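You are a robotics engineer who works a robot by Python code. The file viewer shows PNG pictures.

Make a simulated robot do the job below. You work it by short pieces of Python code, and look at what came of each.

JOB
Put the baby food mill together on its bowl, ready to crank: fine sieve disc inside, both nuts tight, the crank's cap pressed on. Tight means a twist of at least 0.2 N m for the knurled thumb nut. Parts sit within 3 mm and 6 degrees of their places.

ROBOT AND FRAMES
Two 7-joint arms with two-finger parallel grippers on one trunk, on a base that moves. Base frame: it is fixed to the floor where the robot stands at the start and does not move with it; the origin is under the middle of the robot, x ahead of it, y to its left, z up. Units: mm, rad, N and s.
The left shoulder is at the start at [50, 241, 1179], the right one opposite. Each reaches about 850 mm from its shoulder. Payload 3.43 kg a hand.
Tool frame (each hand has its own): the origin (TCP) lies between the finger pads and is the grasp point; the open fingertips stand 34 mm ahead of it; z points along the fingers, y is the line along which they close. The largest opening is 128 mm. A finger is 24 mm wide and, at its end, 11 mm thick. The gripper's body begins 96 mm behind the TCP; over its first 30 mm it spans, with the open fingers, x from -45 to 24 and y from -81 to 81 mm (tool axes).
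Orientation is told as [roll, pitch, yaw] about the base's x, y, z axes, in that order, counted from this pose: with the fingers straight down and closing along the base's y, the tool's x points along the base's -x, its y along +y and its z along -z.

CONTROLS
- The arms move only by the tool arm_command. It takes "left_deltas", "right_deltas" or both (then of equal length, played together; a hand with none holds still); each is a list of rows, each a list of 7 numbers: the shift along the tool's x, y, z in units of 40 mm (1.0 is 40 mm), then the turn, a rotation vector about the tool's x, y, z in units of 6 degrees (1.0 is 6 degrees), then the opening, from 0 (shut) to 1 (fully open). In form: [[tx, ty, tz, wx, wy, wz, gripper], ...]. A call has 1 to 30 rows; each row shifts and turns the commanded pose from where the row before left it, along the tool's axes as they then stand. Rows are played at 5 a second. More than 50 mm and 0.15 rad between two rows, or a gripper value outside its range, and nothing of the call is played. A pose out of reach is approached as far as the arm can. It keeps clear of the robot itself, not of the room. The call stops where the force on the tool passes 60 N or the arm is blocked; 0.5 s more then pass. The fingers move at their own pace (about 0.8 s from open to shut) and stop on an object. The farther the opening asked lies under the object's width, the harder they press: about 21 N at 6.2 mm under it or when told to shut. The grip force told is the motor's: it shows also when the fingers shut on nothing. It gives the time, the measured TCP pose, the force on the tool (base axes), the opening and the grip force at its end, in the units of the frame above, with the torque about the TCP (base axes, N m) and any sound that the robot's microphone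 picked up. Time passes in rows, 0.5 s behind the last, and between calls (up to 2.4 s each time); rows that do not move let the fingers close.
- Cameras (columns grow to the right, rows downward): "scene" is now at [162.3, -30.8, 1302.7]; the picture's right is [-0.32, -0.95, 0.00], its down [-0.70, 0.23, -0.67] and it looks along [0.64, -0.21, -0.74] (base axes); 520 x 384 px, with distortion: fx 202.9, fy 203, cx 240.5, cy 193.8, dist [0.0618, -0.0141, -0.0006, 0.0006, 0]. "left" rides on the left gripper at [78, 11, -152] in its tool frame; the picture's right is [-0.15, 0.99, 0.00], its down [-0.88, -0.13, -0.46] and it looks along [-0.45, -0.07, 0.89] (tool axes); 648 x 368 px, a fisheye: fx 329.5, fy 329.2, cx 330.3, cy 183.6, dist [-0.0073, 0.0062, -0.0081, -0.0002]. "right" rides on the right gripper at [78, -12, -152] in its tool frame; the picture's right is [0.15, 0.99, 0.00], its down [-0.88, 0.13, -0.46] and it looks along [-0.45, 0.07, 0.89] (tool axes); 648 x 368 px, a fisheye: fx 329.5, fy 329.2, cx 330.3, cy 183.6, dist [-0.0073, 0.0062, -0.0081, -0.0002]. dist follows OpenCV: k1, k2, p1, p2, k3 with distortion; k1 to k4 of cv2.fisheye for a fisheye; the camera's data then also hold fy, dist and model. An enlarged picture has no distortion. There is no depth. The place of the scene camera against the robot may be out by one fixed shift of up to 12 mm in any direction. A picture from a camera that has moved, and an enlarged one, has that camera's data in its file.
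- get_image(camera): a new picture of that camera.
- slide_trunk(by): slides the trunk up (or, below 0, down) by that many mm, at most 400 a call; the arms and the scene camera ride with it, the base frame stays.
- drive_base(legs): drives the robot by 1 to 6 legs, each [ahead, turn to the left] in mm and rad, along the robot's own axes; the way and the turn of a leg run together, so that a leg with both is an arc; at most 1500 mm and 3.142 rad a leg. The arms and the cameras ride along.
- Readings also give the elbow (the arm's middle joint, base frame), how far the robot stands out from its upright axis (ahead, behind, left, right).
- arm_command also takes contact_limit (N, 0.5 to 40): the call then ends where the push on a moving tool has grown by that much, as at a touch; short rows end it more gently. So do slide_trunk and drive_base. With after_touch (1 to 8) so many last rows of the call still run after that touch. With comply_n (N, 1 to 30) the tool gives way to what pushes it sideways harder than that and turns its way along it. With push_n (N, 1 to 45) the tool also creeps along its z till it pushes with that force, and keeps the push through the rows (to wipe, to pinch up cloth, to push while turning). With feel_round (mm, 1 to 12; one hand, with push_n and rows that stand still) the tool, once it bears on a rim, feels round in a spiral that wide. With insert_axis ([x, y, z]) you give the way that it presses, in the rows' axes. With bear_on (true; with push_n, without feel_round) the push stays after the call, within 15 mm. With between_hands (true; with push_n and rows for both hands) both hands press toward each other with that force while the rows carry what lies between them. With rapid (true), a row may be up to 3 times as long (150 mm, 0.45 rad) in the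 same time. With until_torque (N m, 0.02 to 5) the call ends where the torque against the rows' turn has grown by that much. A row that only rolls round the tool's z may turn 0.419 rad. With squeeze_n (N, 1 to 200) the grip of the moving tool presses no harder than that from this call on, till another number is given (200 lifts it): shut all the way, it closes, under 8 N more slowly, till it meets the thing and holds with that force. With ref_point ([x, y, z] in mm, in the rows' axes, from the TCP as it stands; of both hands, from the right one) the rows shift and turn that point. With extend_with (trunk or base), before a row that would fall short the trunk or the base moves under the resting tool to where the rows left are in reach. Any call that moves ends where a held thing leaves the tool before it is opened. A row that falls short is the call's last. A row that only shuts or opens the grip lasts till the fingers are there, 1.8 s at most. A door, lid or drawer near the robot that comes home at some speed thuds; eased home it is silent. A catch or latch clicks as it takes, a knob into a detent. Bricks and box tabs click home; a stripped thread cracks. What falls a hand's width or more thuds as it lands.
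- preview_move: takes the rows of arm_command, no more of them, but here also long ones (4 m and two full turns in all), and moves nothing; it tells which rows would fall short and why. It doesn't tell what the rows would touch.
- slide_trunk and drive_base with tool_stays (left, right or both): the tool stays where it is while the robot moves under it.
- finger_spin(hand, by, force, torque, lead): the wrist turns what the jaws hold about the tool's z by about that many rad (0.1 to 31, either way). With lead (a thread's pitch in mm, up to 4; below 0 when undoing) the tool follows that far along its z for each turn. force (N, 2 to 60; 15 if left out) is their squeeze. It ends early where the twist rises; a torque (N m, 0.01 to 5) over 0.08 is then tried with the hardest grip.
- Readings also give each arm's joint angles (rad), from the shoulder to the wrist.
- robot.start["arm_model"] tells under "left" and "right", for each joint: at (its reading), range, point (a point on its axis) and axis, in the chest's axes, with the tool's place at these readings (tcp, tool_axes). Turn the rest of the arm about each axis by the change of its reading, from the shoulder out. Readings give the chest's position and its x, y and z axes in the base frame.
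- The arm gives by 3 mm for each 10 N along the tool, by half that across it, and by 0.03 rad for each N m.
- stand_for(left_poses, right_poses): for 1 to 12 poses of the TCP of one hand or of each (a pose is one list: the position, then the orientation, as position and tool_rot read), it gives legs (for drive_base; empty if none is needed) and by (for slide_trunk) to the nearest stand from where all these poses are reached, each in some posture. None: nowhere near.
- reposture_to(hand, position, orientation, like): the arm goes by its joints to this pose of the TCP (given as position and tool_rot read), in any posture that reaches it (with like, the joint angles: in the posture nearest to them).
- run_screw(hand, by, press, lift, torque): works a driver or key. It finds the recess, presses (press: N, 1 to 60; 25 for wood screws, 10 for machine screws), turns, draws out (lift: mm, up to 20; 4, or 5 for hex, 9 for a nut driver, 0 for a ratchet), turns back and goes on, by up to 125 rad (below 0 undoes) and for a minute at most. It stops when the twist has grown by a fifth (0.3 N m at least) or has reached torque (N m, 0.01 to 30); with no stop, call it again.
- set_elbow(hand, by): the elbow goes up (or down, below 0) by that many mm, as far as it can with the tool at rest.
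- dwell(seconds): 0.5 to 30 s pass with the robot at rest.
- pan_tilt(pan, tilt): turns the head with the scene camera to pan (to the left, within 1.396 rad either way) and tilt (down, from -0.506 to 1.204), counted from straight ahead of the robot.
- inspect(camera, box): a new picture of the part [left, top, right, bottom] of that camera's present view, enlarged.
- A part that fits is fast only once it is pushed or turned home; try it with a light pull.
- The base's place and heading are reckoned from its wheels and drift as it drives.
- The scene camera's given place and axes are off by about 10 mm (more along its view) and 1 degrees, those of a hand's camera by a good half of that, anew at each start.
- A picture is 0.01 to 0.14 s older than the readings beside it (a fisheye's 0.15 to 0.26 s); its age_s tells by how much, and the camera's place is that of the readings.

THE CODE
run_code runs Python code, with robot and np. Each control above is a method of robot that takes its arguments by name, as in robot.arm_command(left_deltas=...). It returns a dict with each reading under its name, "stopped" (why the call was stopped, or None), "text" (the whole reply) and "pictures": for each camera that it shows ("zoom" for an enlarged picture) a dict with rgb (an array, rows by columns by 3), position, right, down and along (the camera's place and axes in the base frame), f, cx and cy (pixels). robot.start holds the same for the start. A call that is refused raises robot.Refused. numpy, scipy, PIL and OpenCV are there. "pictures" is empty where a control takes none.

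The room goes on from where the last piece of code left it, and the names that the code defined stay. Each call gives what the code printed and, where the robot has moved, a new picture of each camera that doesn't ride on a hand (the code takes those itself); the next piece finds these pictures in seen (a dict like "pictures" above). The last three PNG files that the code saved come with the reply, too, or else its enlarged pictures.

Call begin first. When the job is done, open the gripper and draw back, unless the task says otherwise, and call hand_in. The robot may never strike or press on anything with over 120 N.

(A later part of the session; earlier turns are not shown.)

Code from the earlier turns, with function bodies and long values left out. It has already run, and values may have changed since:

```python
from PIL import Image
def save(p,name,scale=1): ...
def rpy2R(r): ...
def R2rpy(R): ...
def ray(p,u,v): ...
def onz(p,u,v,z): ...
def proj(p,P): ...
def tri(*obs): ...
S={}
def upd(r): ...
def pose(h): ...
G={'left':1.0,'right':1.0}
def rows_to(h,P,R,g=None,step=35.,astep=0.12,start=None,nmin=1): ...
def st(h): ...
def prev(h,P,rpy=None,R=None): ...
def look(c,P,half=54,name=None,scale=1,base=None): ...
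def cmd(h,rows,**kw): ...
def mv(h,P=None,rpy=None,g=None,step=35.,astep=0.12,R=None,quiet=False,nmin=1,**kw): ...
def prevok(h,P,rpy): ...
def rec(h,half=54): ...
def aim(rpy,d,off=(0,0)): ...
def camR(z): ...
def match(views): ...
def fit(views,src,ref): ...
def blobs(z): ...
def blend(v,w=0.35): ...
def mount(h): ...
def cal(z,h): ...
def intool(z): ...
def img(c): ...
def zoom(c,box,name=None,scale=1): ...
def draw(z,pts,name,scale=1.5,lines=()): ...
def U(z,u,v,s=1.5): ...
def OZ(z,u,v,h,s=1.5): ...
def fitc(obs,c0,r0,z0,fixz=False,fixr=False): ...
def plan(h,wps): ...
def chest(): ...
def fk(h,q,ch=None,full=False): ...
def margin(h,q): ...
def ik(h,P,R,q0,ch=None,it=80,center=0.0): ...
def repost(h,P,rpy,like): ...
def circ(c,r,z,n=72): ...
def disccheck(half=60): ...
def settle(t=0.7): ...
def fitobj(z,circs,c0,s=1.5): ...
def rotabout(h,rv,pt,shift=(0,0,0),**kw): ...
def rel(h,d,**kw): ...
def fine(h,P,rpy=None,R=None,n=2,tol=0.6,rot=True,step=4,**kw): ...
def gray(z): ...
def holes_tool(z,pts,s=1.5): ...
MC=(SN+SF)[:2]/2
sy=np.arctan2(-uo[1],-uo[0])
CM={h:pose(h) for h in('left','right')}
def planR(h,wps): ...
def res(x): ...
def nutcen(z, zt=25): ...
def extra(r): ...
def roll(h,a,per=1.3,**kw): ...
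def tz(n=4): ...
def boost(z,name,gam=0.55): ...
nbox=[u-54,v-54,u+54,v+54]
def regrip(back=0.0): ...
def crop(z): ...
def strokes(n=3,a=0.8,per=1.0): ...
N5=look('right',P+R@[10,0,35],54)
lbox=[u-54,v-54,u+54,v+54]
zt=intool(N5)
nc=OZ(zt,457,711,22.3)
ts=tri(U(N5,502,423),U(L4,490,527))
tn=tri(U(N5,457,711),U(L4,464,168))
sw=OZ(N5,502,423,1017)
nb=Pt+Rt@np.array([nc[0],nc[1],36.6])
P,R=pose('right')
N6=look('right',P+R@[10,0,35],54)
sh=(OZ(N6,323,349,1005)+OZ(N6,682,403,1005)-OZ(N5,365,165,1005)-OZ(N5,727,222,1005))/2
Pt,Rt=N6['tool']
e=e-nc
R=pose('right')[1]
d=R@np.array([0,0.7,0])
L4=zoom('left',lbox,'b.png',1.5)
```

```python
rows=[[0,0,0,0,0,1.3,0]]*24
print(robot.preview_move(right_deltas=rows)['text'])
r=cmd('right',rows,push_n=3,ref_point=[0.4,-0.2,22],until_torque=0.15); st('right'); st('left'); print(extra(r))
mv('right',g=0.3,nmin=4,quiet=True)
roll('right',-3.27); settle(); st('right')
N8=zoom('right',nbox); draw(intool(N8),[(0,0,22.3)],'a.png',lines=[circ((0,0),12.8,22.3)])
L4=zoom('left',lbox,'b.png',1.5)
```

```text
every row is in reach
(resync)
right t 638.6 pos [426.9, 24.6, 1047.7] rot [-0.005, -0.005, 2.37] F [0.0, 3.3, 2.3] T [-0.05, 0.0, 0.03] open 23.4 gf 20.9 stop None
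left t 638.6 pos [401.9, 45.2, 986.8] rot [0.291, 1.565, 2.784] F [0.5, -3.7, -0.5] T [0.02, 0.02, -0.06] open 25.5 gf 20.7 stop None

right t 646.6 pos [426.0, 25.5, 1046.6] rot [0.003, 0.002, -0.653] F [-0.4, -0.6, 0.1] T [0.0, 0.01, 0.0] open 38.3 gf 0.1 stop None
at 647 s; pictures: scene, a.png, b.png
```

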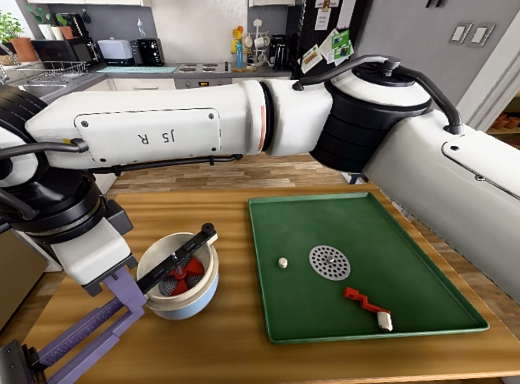

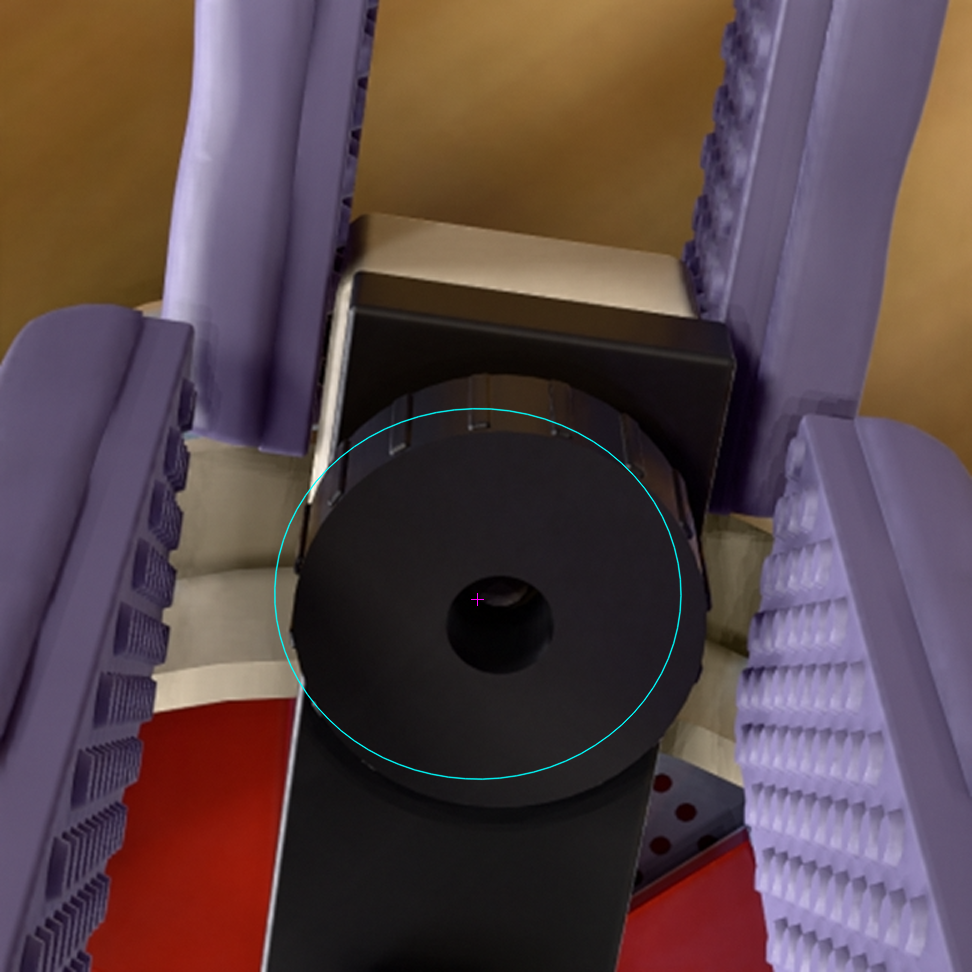

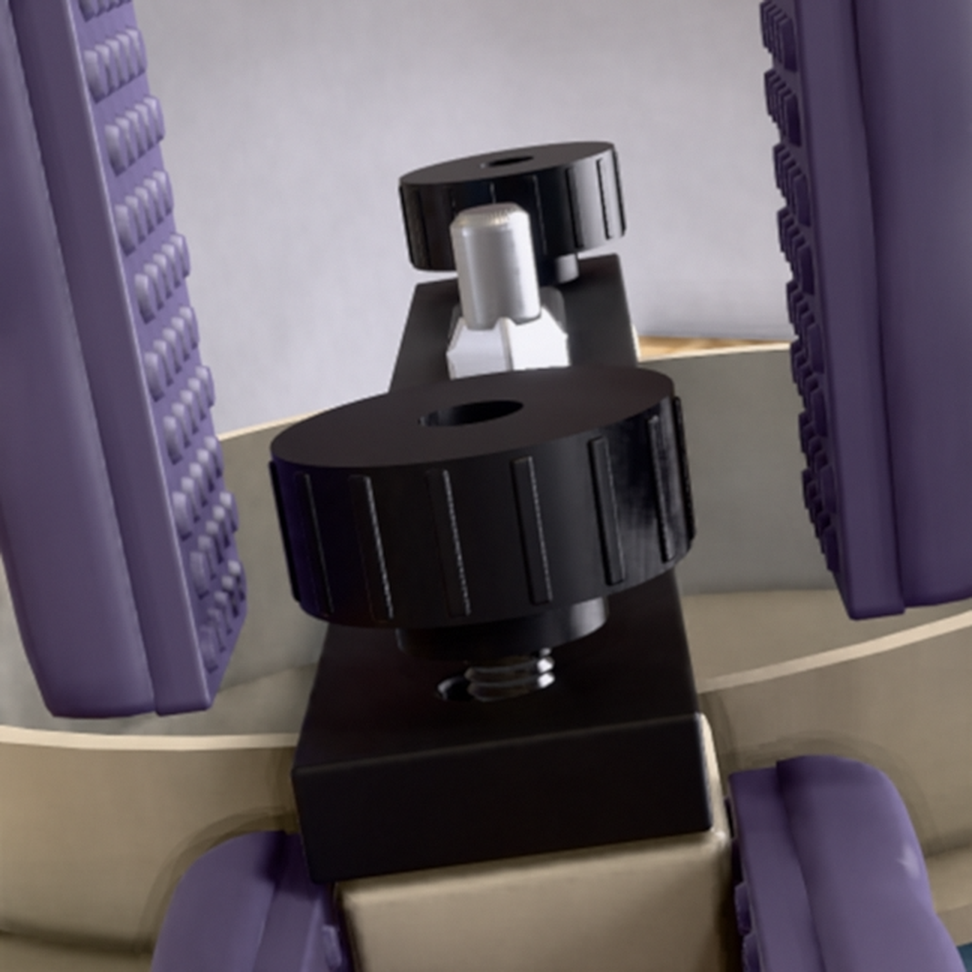

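```python
nc=OZ(intool(N8),500,624,21.0); print(nc); R=pose('right')[1]
rel('right',R@np.array([nc[0],nc[1],-1.5]),nmin=2); settle(0.5)
N8=zoom('right',nbox); draw(intool(N8),[(0,0,22.3)],'a.png',lines=[circ((0,0),12.8,22.3)])
r=upd(robot.finger_spin(hand='right',by=30,force=12,lead=1.0,torque=0.3)); CM['right']=pose('right'); G['right']=S['right_opening']/128
st('right'); st('left'); print(extra(r))
L4=zoom('left',lbox,'b.png',1.5)
N9=zoom('right',nbox); draw(intool(N9),[(0,0,22.3)],'c.png',lines=[circ((0,0),12.8,22.3)])
```

```text
[-0.886  1.574 21.   ]
right t 647.3 pos [427.4, 25.0, 1047.0] rot [0.003, 0.002, -0.653] F [0.2, -0.5, -0.9] T [0.0, 0.0, 0.02] open 38.3 gf 0.0 stop None
right t 709.7 pos [428.3, 26.1, 1043.7] rot [0.01, -0.003, 2.31] F [0.3, 0.4, 0.2] T [0.0, -0.02, 0.01] open 38.4 gf 0.1 stop None
left t 709.7 pos [401.9, 45.8, 986.9] rot [0.255, 1.564, 2.751] F [0.0, 0.3, -0.3] T [-0.02, 0.0, 0.07] open 25.5 gf 21.1 stop None
fingers rolled: 19.024
strokes: 7
at 710 s; pictures: scene, a.png, b.png, c.png
```

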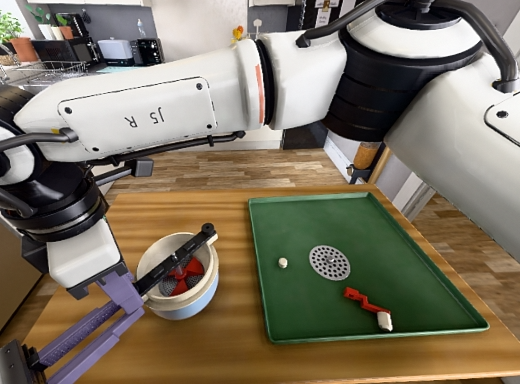

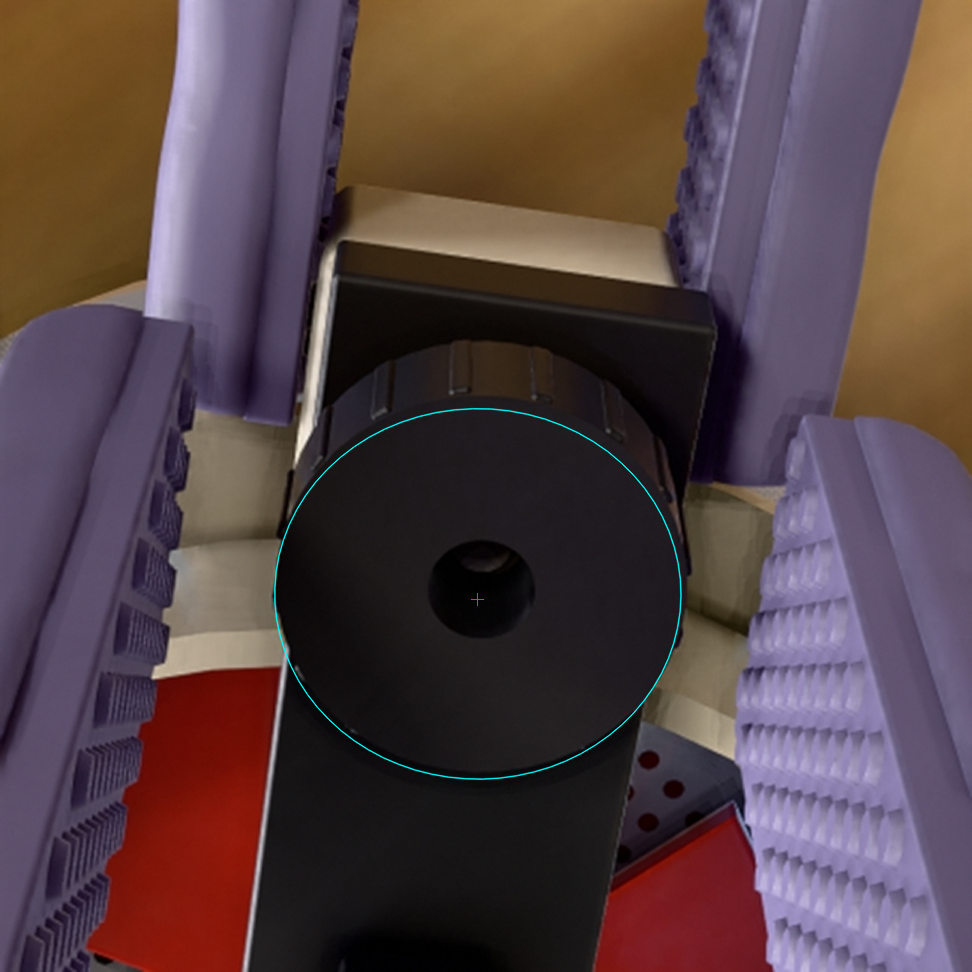

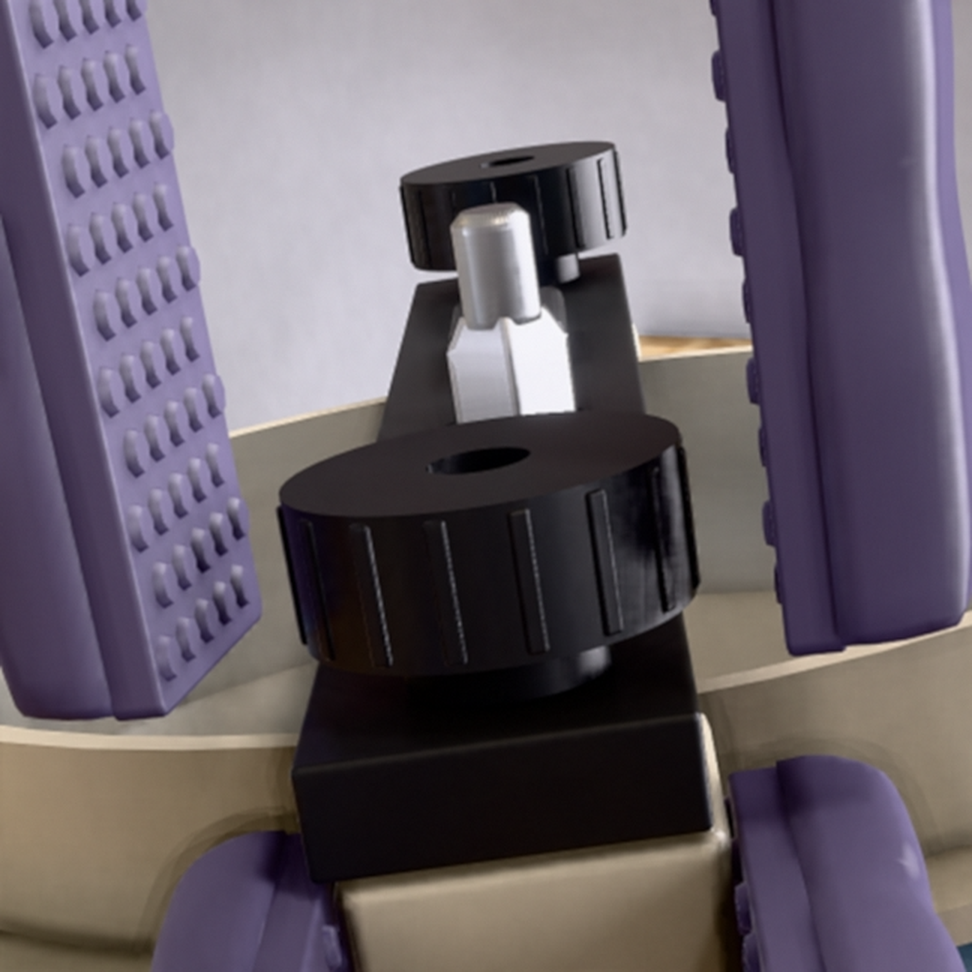

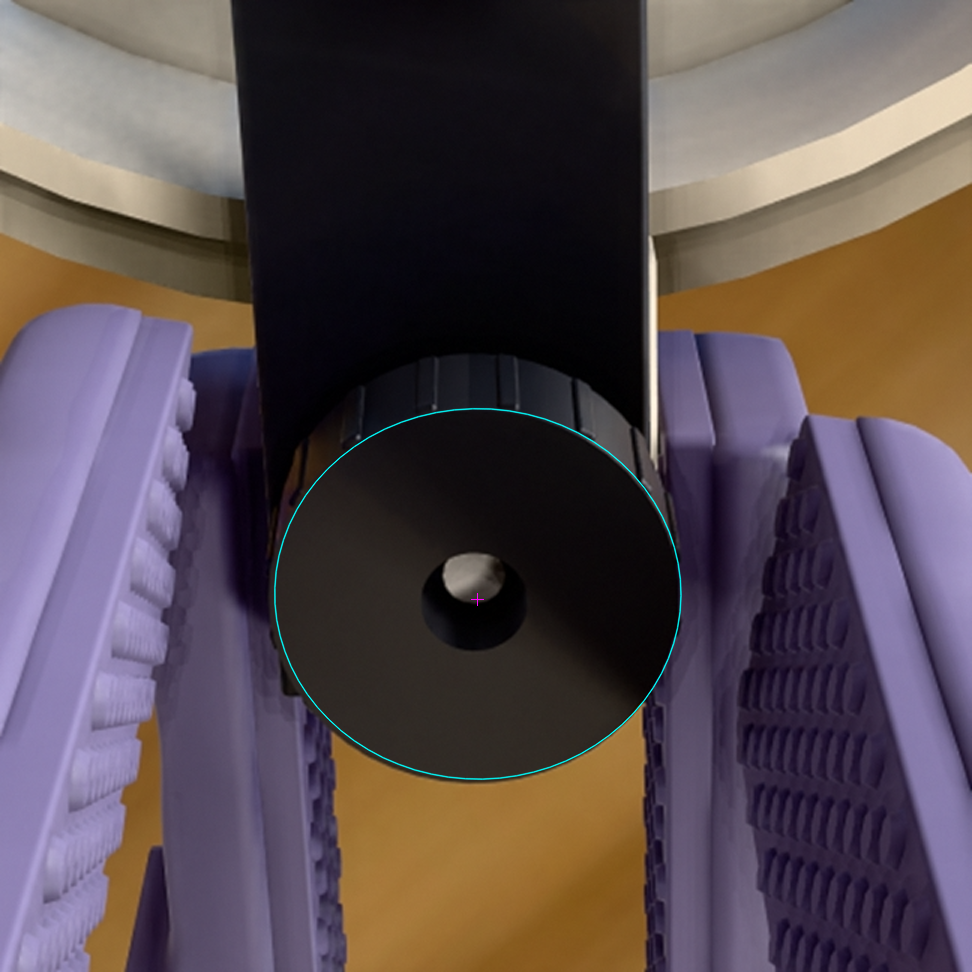

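```python
r=upd(robot.finger_spin(hand='right',by=12,force=12,lead=1.0,torque=0.3)); CM['right']=pose('right'); G['right']=S['right_opening']/128
st('right'); st('left'); print(extra(r))
L4=zoom('left',lbox,'b.png',1.5)
N9=zoom('right',nbox); draw(intool(N9),[(0,0,22.3)],'c.png',lines=[circ((0,0),12.8,22.3)])
print(S["right joints allow a turn about the tool's z of"])
```

```text
right t 733.6 pos [428.2, 25.9, 1043.7] rot [0.001, -0.01, 2.896] F [0.5, 0.1, -0.2] T [0.0, 0.0, -0.04] open 37.2 gf 0.2 stop it turns too hard, or the strokes slip, at about 0.19 N m
left t 733.6 pos [401.9, 45.7, 986.9] rot [0.27, 1.567, 2.767] F [0.8, -0.2, -0.4] T [-0.12, -0.16, 0.1] open 25.5 gf 20.9 stop it turns too hard, or the strokes slip, at about 0.19 N m
fingers rolled: 2.443
strokes: 3
stopped: it turns too hard, or the strokes slip, at about 0.19 N m
[3.665, -2.269]
at 734 s; pictures: scene, b.png, c.png
```

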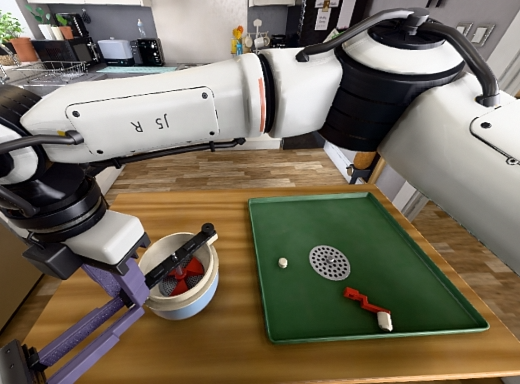

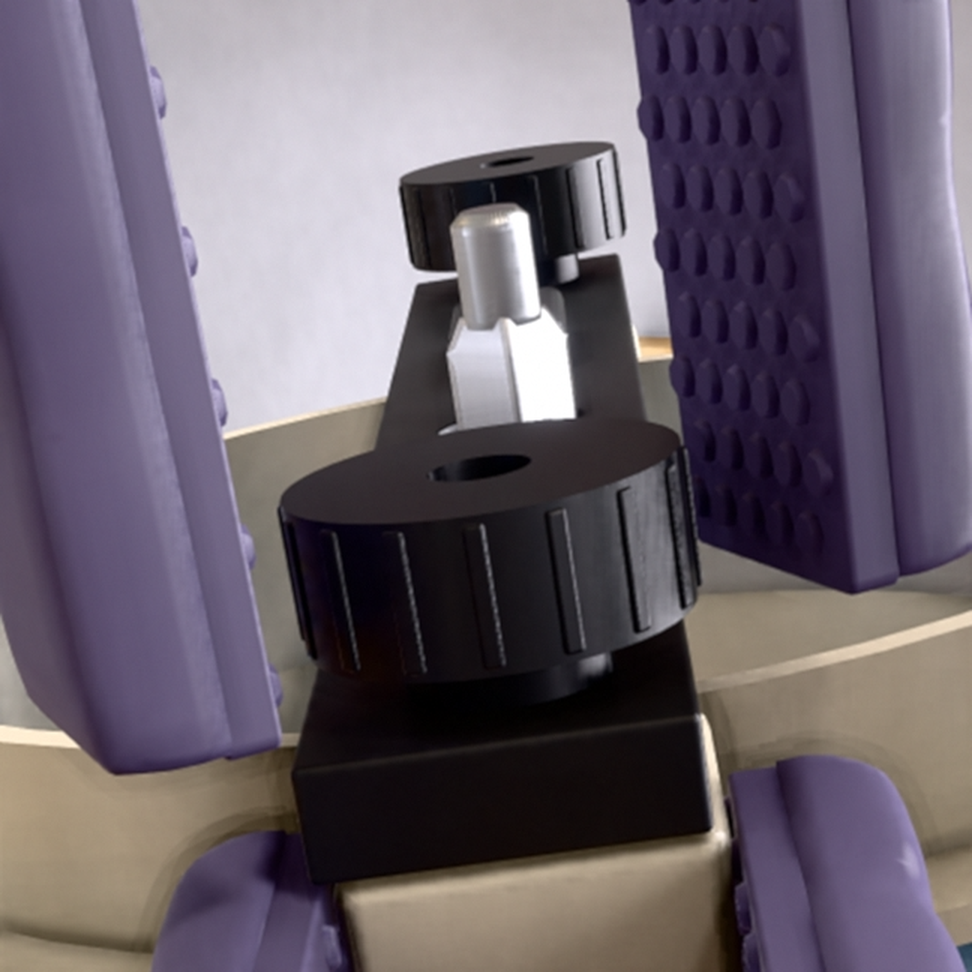

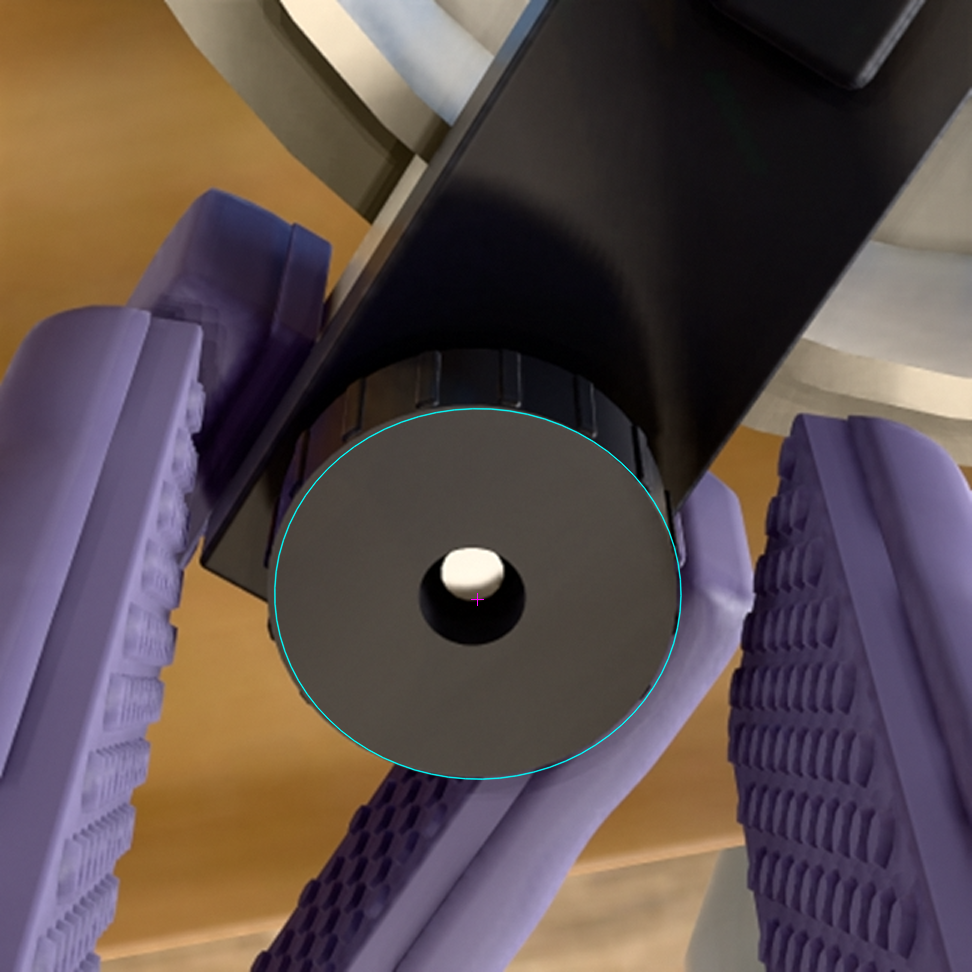

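```python
print(S['right_joint angles'])
def stroke(nst=5,da=0.15,goal=0.31):
    mv('right',g=0,nmin=6,quiet=True,squeeze_n=200); settle(0.5); T=[]; o=S['right_opening']; a=0
    for k in range(nst):
        roll('right',da,per=1.0); a+=da; T.append(S['right_torque'][2])
        if T[-1]>goal: break
    print('open',o,T,'then',tz(2)[2].round(2),S['right_wrist_force'],S['left_wrist_force'],S['left_torque'])
    mv('right',g=0.28,nmin=3,quiet=True); roll('right',-a); settle(0.5)
    return max(T)
def lcrop(): return (255*(zoom('left',lbox)['rgb'][290:480,170:490]/255.)**0.5).astype(np.uint8)
ims=[lcrop()]
for i in range(4):
    m=stroke(); ims.append(lcrop())
    if m>0.3: break
    roll('right',0.1)
Image.fromarray(np.vstack(ims)).resize((480,285*len(ims))).save('a.png')
```

```text
[1.848, -0.152, -1.653, 1.445, -1.271, 1.482, 2.094]
open 23.3 [0.17, 0.18, 0.18, 0.18, 0.11] then 0.08 [-0.1, -1.5, -0.2] [-0.5, 1.8, 2.1] [0.01, 0.01, -0.11]
open 24.2 [0.29, 0.22, 0.23, 0.24, 0.18] then 0.08 [-0.3, -0.3, 0.0] [0.0, 0.2, 0.3] [-0.03, -0.06, -0.19]
open 24.5 [0.0, 0.27, 0.29, 0.3, 0.22] then 0.08 [0.9, 0.6, -1.6] [-1.6, -0.3, 1.7] [0.01, -0.01, -0.12]
open 24.4 [0.24, 0.12, 0.08, 0.15, 0.36] then 0.13 [-0.3, -1.5, 0.0] [-0.1, 0.4, -0.1] [0.02, -0.02, -0.22]
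at 778 s; pictures: scene, a.png
```

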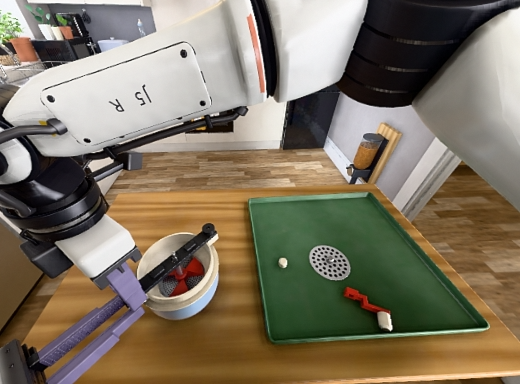

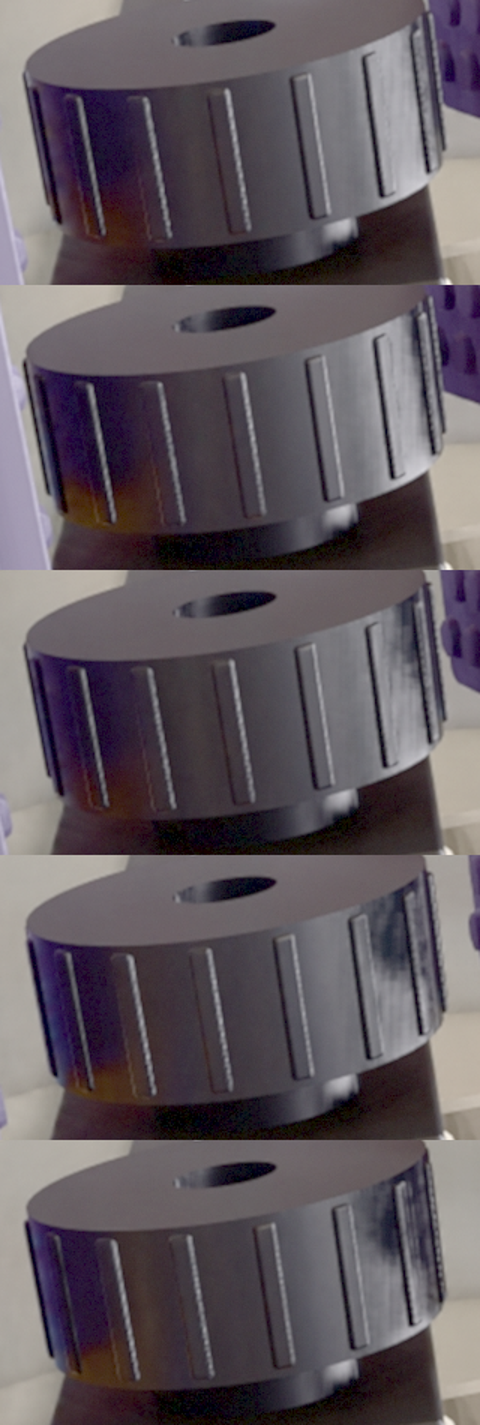

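```python
mv('right',g=0.33,nmin=2,quiet=True)
rel('right',(0,0,55),step=5,quiet=True)
L6=zoom('left',lbox,'c.png',1.5)
print(S['right_tool_rot'],S['right_joint angles'],S["right joints allow a turn about the tool's z of"])
```

```text
[0.01, -0.012, 2.594] [2.108, -0.169, -1.765, 1.384, -0.974, 1.417, 2.276] [0.698, -5.411]
at 782 s; pictures: scene, c.png
```

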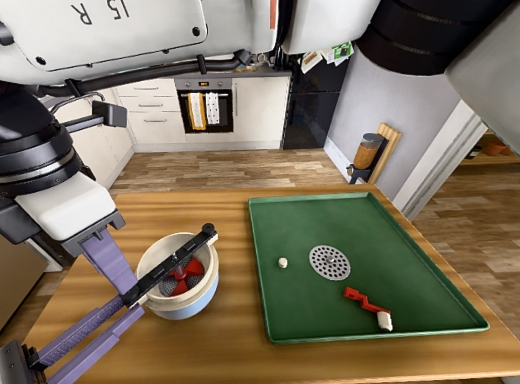

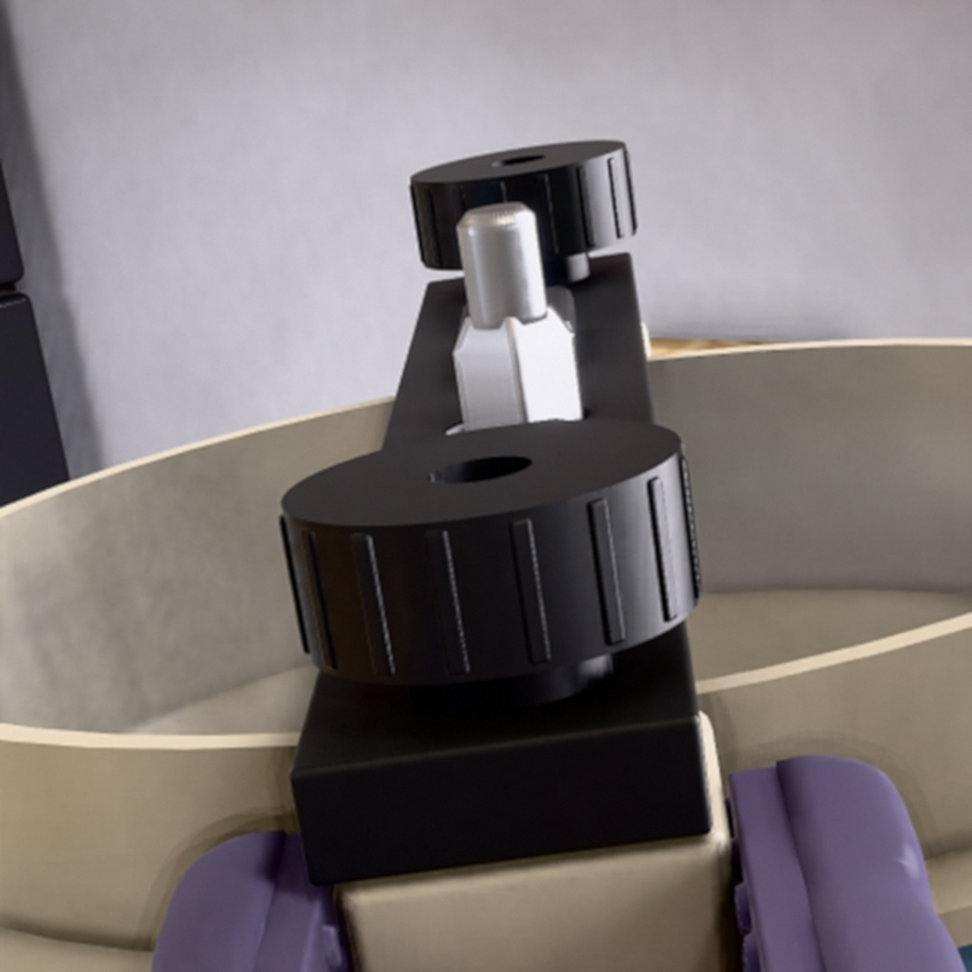

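```python
roll('right',-3.0)
Pq=np.array([*MC,1090.]); Rq=rpy2R([0,0,sy]); Pq=Pq-Rq@np.array([74,-11,0])
mv('right',Pq,R=Rq,step=12); settle(); st('right')
Q1=look('right',(*MC,1015),54); boost(Q1,'a.png',0.7)
mv('right',(540,-200,1120),[0,0,-0.6],step=25,g=1,quiet=True)
mv('right',(520,-420,1030),[0,0,-0.3],step=20); settle(); st('right'); print(S['right_joint angles'])
K1=look('right',(490,-405,900),80,'b.png',1.5)
look('scene',(490,-405,900),35,'c.png',2)
```

```text
right t 789.9 pos [561.3, -60.9, 1090.2] rot [0.001, 0.002, -0.647] F [0.8, 0.0, -0.7] T [0.02, -0.01, -0.04] open 42.3 gf 0.1 stop None
right t 790.6 pos [561.0, -60.7, 1090.5] rot [0.001, 0.002, -0.647] F [0.1, 0.2, 0.0] T [0.03, 0.03, 0.0] open 42.3 gf 0.0 stop None
right t 795.1 pos [519.1, -419.3, 1031.2] rot [0.0, 0.001, -0.299] F [-0.1, 0.0, -0.6] T [0.01, 0.0, 0.02] open 127.4 gf 0.1 stop None
right t 795.8 pos [519.5, -418.9, 1031.5] rot [-0.001, -0.001, -0.303] F [-0.5, -0.9, 0.1] T [0.01, -0.02, -0.02] open 127.4 gf 0.1 stop None
[1.749, 1.403, -1.573, 2.274, -1.435, 1.686, -1.684]
at 796 s; pictures: scene, a.png, b.png, c.png
```

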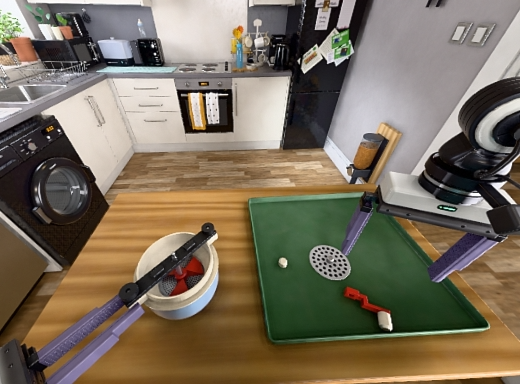

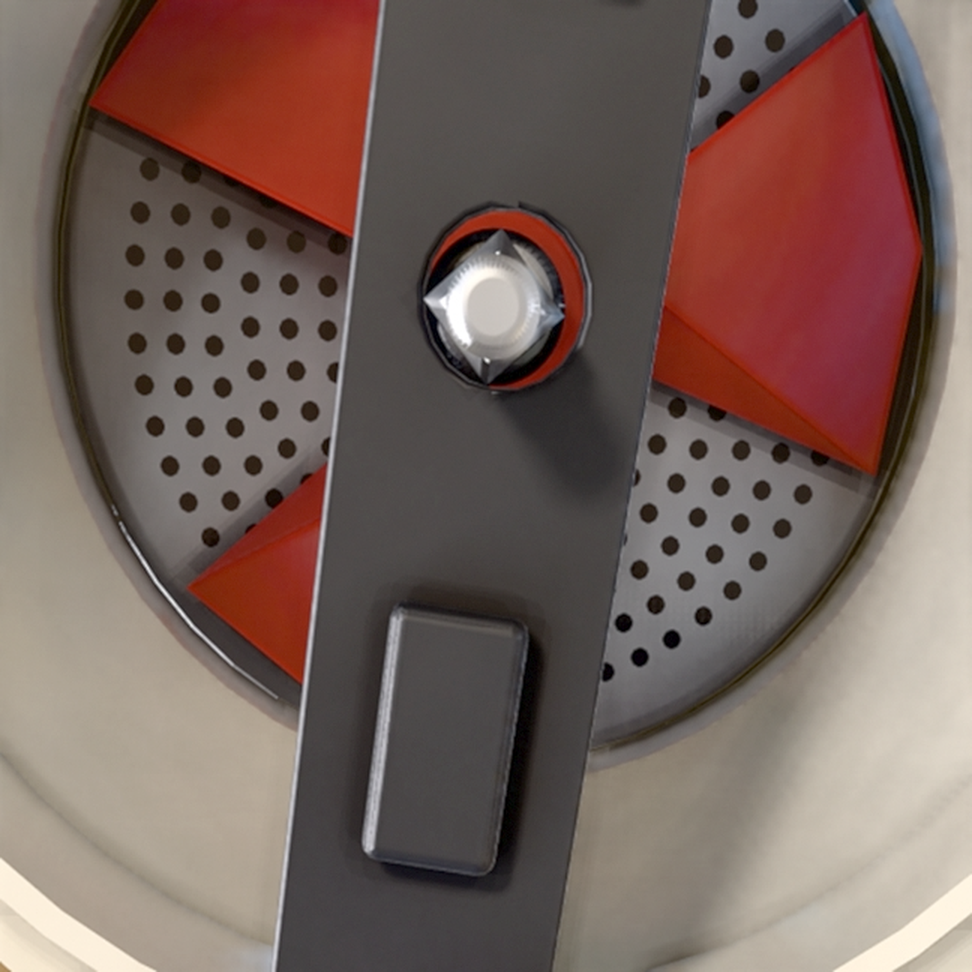

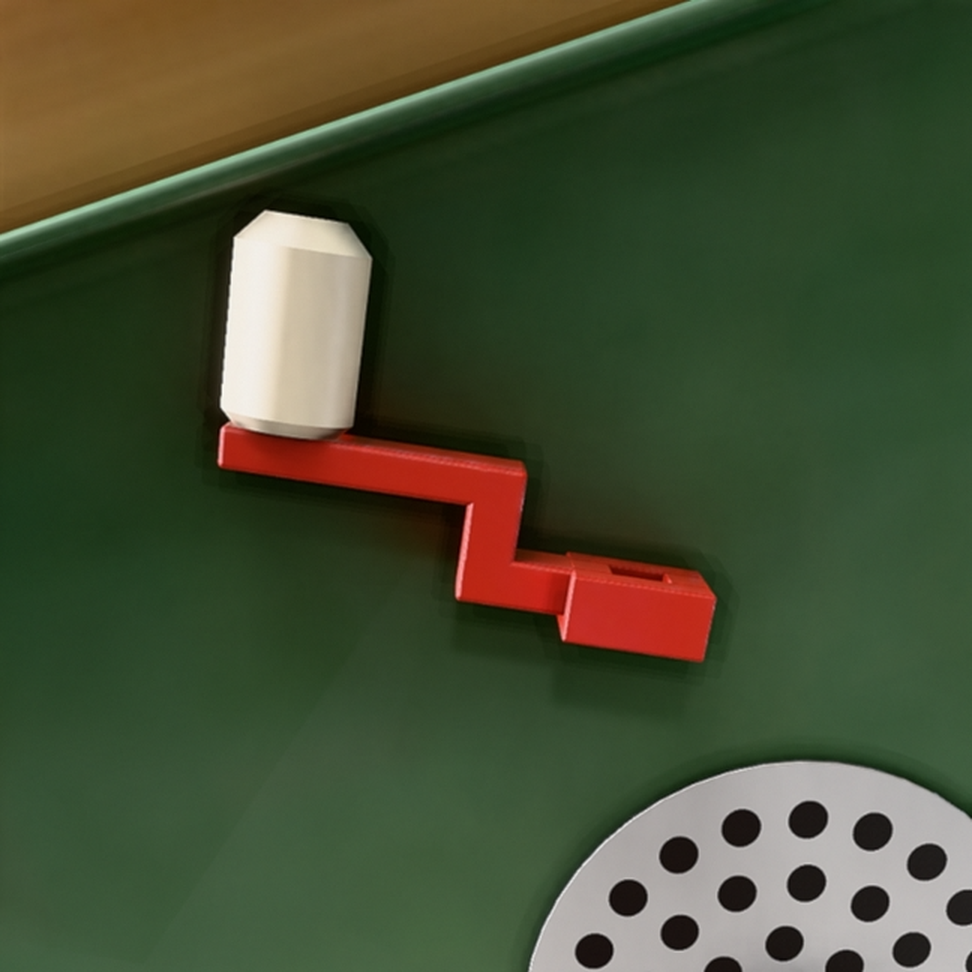

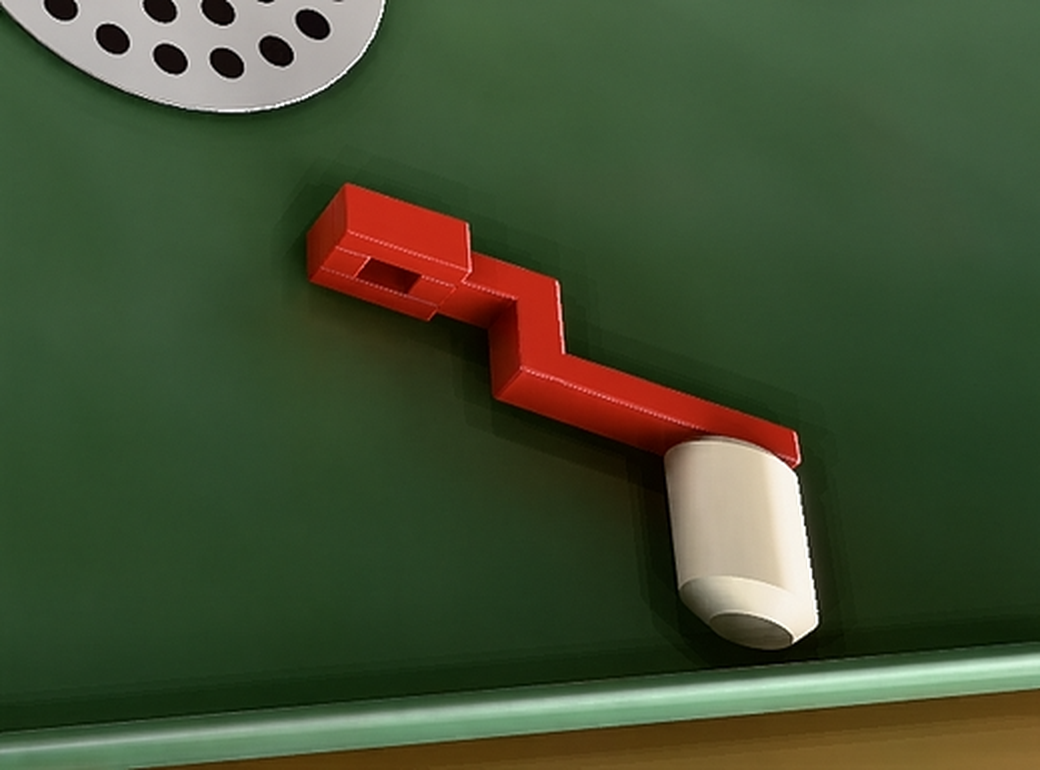

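```python
sq=np.array([OZ(Q1,u,v,1015) for u,v in [(501,229),(564,313),(487,382),(424,299)]]); print(sq,sq.mean(0),np.linalg.norm(sq[0]-sq[2]),np.linalg.norm(sq[1]-sq[3]))
print([np.degrees(np.arctan2(*(sq[i]-sq[(i+1)%4])[1::-1])).round(1) for i in range(4)],np.degrees(np.arctan2(*(sq[0]-sq[2])[1::-1])),np.degrees(np.arctan2(*(sq[1]-sq[3])[1::-1])))
mv('right',(520,-400,1030),[0,0,-2.4],step=20); settle(); st('right')
K2=look('right',(490,-405,900),85,'b.png',1.5)
```

```text
[[ 489.823  -21.654 1015.   ]
 [ 497.433  -20.035 1015.   ]
 [ 498.886  -27.849 1015.   ]
 [ 491.231  -29.414 1015.   ]] [ 494.343  -24.738 1015.   ] 10.978630516404186 11.244179806832834
[np.float64(-168.0), np.float64(100.5), np.float64(11.6), np.float64(-79.7)] 145.64448594548702 56.5261412302591
right t 799.8 pos [519.2, -401.3, 1031.0] rot [0.004, -0.001, -2.398] F [-0.2, 0.5, 0.9] T [0.0, 0.06, 0.02] open 127.4 gf 0.0 stop None
right t 800.5 pos [519.2, -401.4, 1030.9] rot [0.001, -0.002, -2.396] F [-0.5, -0.6, 0.1] T [0.0, 0.03, 0.0] open 127.4 gf 0.0 stop None
at 801 s; pictures: scene, b.png
```

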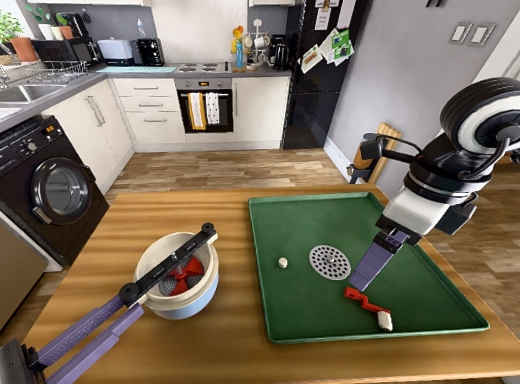

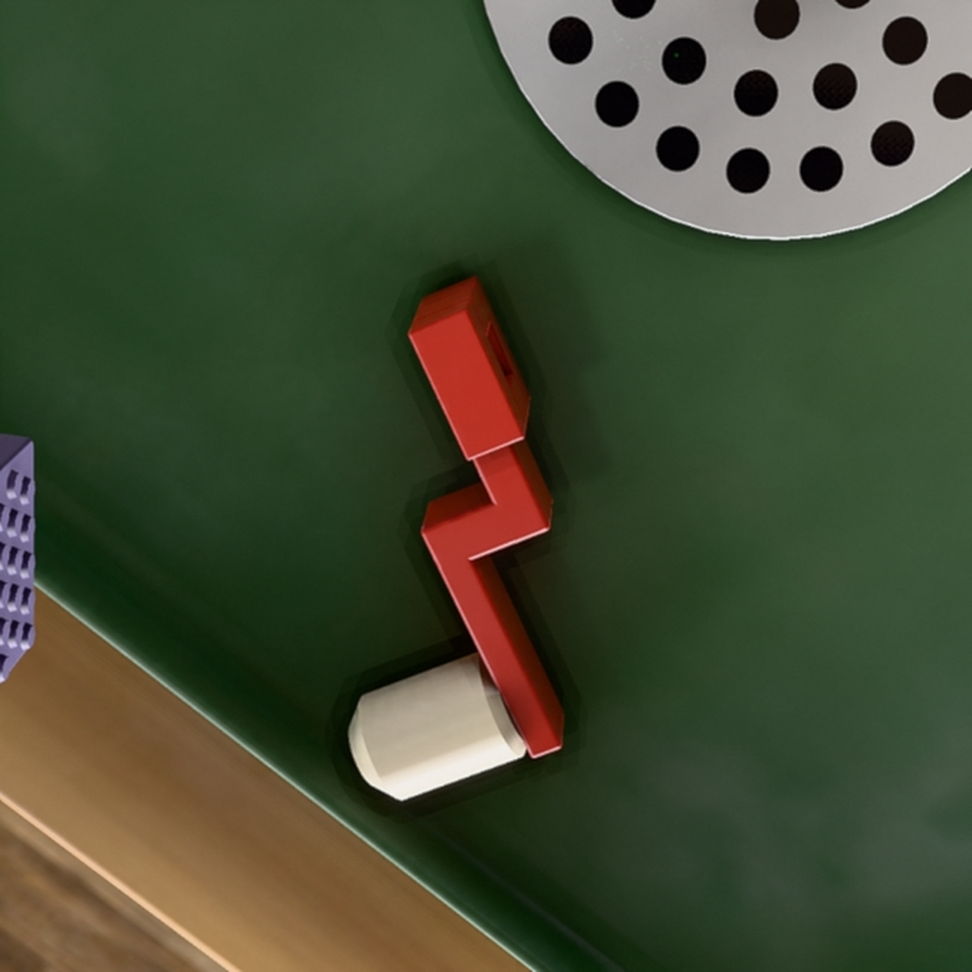

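```python
pairs={'hub end bottom':((704,661),(466,308)),'hub end top':((717,596),(409,333)),'hub in bottom':((561,641),(524,437)),'hub in top':((572,573),(469,458)),
'step low out':((456,598),(549,529)),'step low in':((513,562),(497,504)),'step up in':((526,474),(422,533)),'step up under':((470,504),(471,558)),'tip under':((219,467),(559,747)),'tip top':((222,432),(532,757))}
KP={}
for k,(a,b) in pairs.items():
    X,e=tri(U(K1,*a),U(K2,*b)); KP[k]=X; print(k,X,e)
ex=KP['tip under']-KP['step up under']; ex[2]=0; ex/=np.linalg.norm(ex); ez=np.array([ex[1],-ex[0],0]); 
if ez@(KP['hub end top']-KP['hub end bottom'])<0: ez=-ez
ey=np.cross(ez,ex); print(ex,ey,ez)
O=(KP['hub end bottom']+KP['hub in bottom'])/2; O[2]=900
Mk=np.stack([ex,ey,ez],1)
for k,X in KP.items(): print(k,(X-O)@Mk)
print('knob',[(OZ(K1,u,v,900)-O)@Mk for u,v in [(234,238),(372,259),(221,406),(354,426),(266,210),(348,223)]])
print('wall',[OZ(K1,u,v,904) for u,v in [(0,240),(690,3)]],[OZ(K2,u,v,904) for u,v in [(37,586),(530,968)]])
```

```text
hub end bottom [ 510.374 -373.829  913.307] [0.2, 0.2]
hub end top [ 501.083 -371.231  913.07 ] [0.3, 0.3]
hub in bottom [ 504.211 -394.817  912.419] [0.0, 0.0]
hub in top [ 494.824 -392.138  910.971] [0.2, 0.2]
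step low out [ 496.368 -409.863  908.041] [0.1, 0.1]
step low in [ 492.492 -400.922  908.492] [0.5, 0.5]
step up in [ 480.07  -397.218  908.973] [0.3, 0.3]
step up under [ 483.121 -405.842  907.744] [0.1, 0.1]
tip under [ 472.28  -441.734  907.761] [0.1, 0.1]
tip top [ 467.531 -440.229  908.099] [0.1, 0.1]
[-0.289 -0.957  0.   ] [0. 0. 1.] [-0.957  0.289  0.   ]
hub end bottom [-10.937  13.307   0.084]
hub end top [-10.737  13.07    9.729]
hub in bottom [10.937 12.419 -0.084]
hub in top [11.087 10.971  9.676]
step low out [27.608  8.041  3.074]
step low in [20.169  8.492  9.369]
step up in [20.216  8.973 22.331]
step up under [27.588  7.744 16.917]
tip under [65.082  7.761 16.917]
tip top [65.015  8.099 21.898]
knob [array([66.519,  0.   , 47.296]), array([46.467,  0.   , 47.434]), array([66.367,  0.   , 24.511]), array([46.243,  0.   , 24.57 ]), array([62.312,  0.   , 51.528]), array([50.479,  0.   , 51.555])]
wall [array([ 438.096, -466.88 ,  904.   ]), array([ 424.253, -367.57 ,  904.   ])] [array([ 422.095, -365.393,  904.   ]), array([ 436.997, -475.488,  904.   ])]
at 801 s; pictures: none, as the robot has not moved
```

```python
HC=O+4.85*ez; py=np.arctan2(-0.957,-0.289); py=np.arctan2(ex[1],ex[0]); print(HC,py)
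print(plan('right',[((*HC[:2],1000),[0,0,py]),((*HC[:2],926),[0,0,py]),((*HC[:2],970),[0,0,py]),((750,-385,970),[0,0,py]),((750,-385,926),[0,0,py])]))
mv('right',(*HC[:2],1000),[0,0,py],g=0.19,step=12)
mv('right',(*HC[:2],956),[0,0,py],step=3); settle(); st('right')
K3=zoom('right',[nbox[0]-30,nbox[1]-40,nbox[2]+30,nbox[3]+20]); draw(K3,[(*HC[:2],911),(*K3['tool'][0][:2],911)],'a.png')
```

```text
[ 502.649 -382.921  900.   ] -1.8641154651251401
every row is in reach
right t 801.9 pos [501.7, -384.0, 1002.7] rot [-0.007, -0.002, -1.864] F [0.1, -0.1, -0.2] T [0.03, 0.01, 0.02] open 24.6 gf 0.1 stop None
right t 805.1 pos [501.9, -382.4, 957.5] rot [-0.007, -0.001, -1.866] F [0.2, 0.5, 0.8] T [0.0, 0.0, 0.0] open 24.6 gf 0.1 stop None
right t 805.8 pos [501.8, -382.6, 957.5] rot [-0.007, -0.001, -1.866] F [-0.1, -0.5, -0.4] T [0.02, -0.01, 0.01] open 24.6 gf 0.2 stop None
at 806 s; pictures: scene, a.png
```

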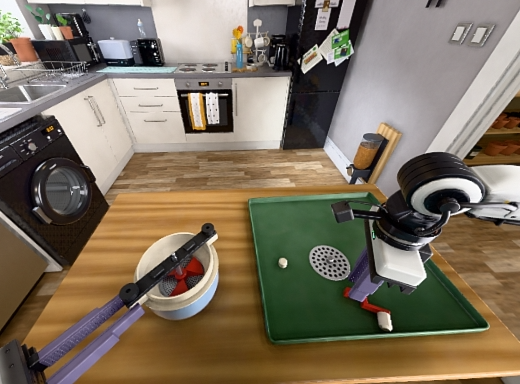

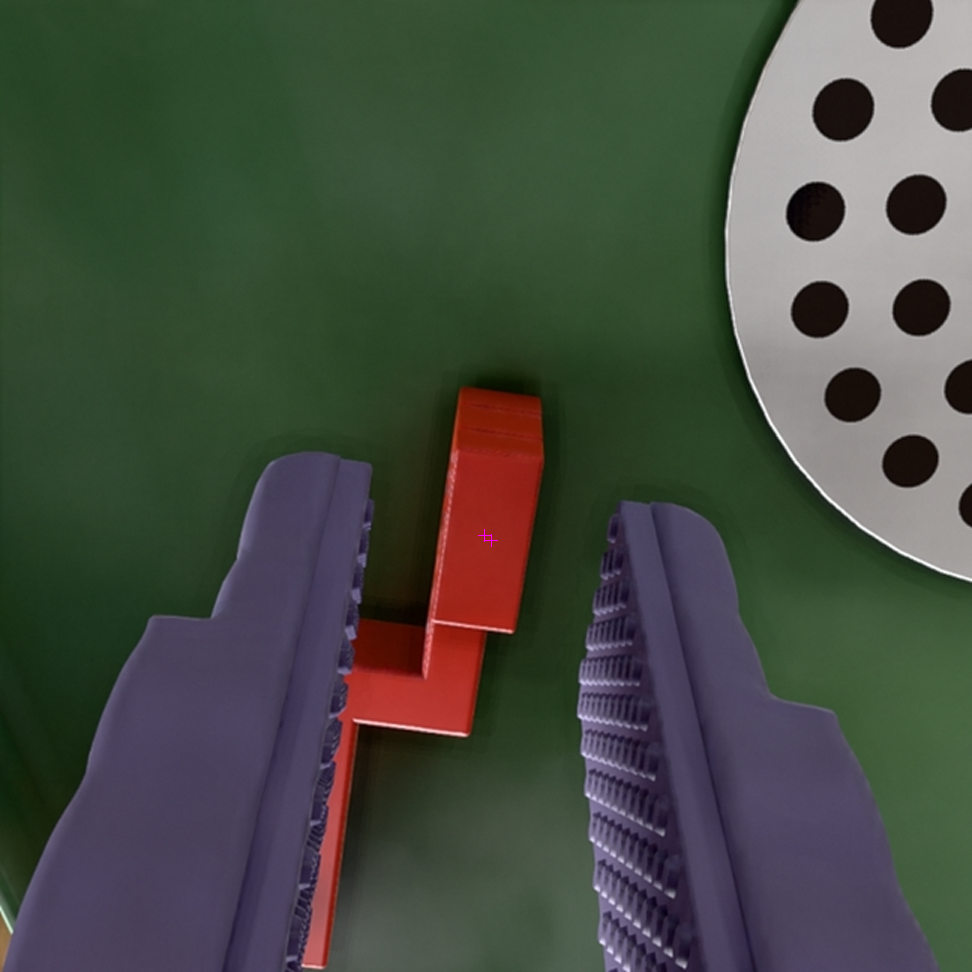

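```python
rel('right',(0,0,-31),step=2,contact_limit=3)
mv('right',g=0,nmin=6); z0=CM['right'][0][2]
rel('right',(0,0,50),step=4); settle(0.5)
look('scene',(490,-405,950),40,'c.png',2)
mv('right',(745,-385,z0+50),step=18)
rel('right',(0,0,-40),step=4,quiet=True)
r=rel('right',(0,0,-14),step=1,contact_limit=2.5); settle(0.5); st('right')
look('scene',(720,-405,905),30,'b.png',2)
```

```text
right t 809.3 pos [503.3, -383.9, 928.5] rot [-0.007, -0.001, -1.866] F [-0.2, -0.2, 0.0] T [-0.02, -0.01, 0.01] open 24.6 gf 0.0 stop None
right t 811.1 pos [503.3, -383.9, 928.5] rot [-0.007, -0.001, -1.866] F [-0.5, 0.2, -0.2] T [0.01, 0.04, -0.02] open 9.6 gf 21.1 stop None
right t 814.1 pos [502.5, -383.4, 976.6] rot [-0.007, -0.001, -1.866] F [-0.7, 0.1, 0.5] T [-0.01, 0.04, -0.04] open 9.6 gf 20.6 stop None
right t 817.9 pos [745.6, -383.9, 978.6] rot [0.0, -0.003, -1.869] F [1.1, 0.1, 0.2] T [-0.01, -0.02, 0.01] open 9.6 gf 21.0 stop None
(resync)
right t 823.1 pos [744.9, -385.2, 927.2] rot [0.0, -0.003, -1.869] F [0.7, -0.7, 0.2] T [0.04, 0.0, -0.03] open 9.6 gf 20.7 stop stopped in row 13 (right hand): the force on the tool changed by as much as was asked; the commanded pose now lies on the row's line, as far along as the tool got
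ERR 6.2 t: 823.1
 ... head pan, tilt: [-0.201, 0.702]
stopped in row 13 (right hand): the force on the tool changed by as much as was asked; the commanded pose now lies on the row's line, as far along as the tool got
right t 823.6 pos [744.9, -385.2, 927.2] rot [0.0, -0.003, -1.869] F [0.4, -0.2, 0.5] T [0.01, -0.02, 0.0] open 9.6 gf 20.6 stop None
at 824 s; pictures: scene, c.png, b.png
```

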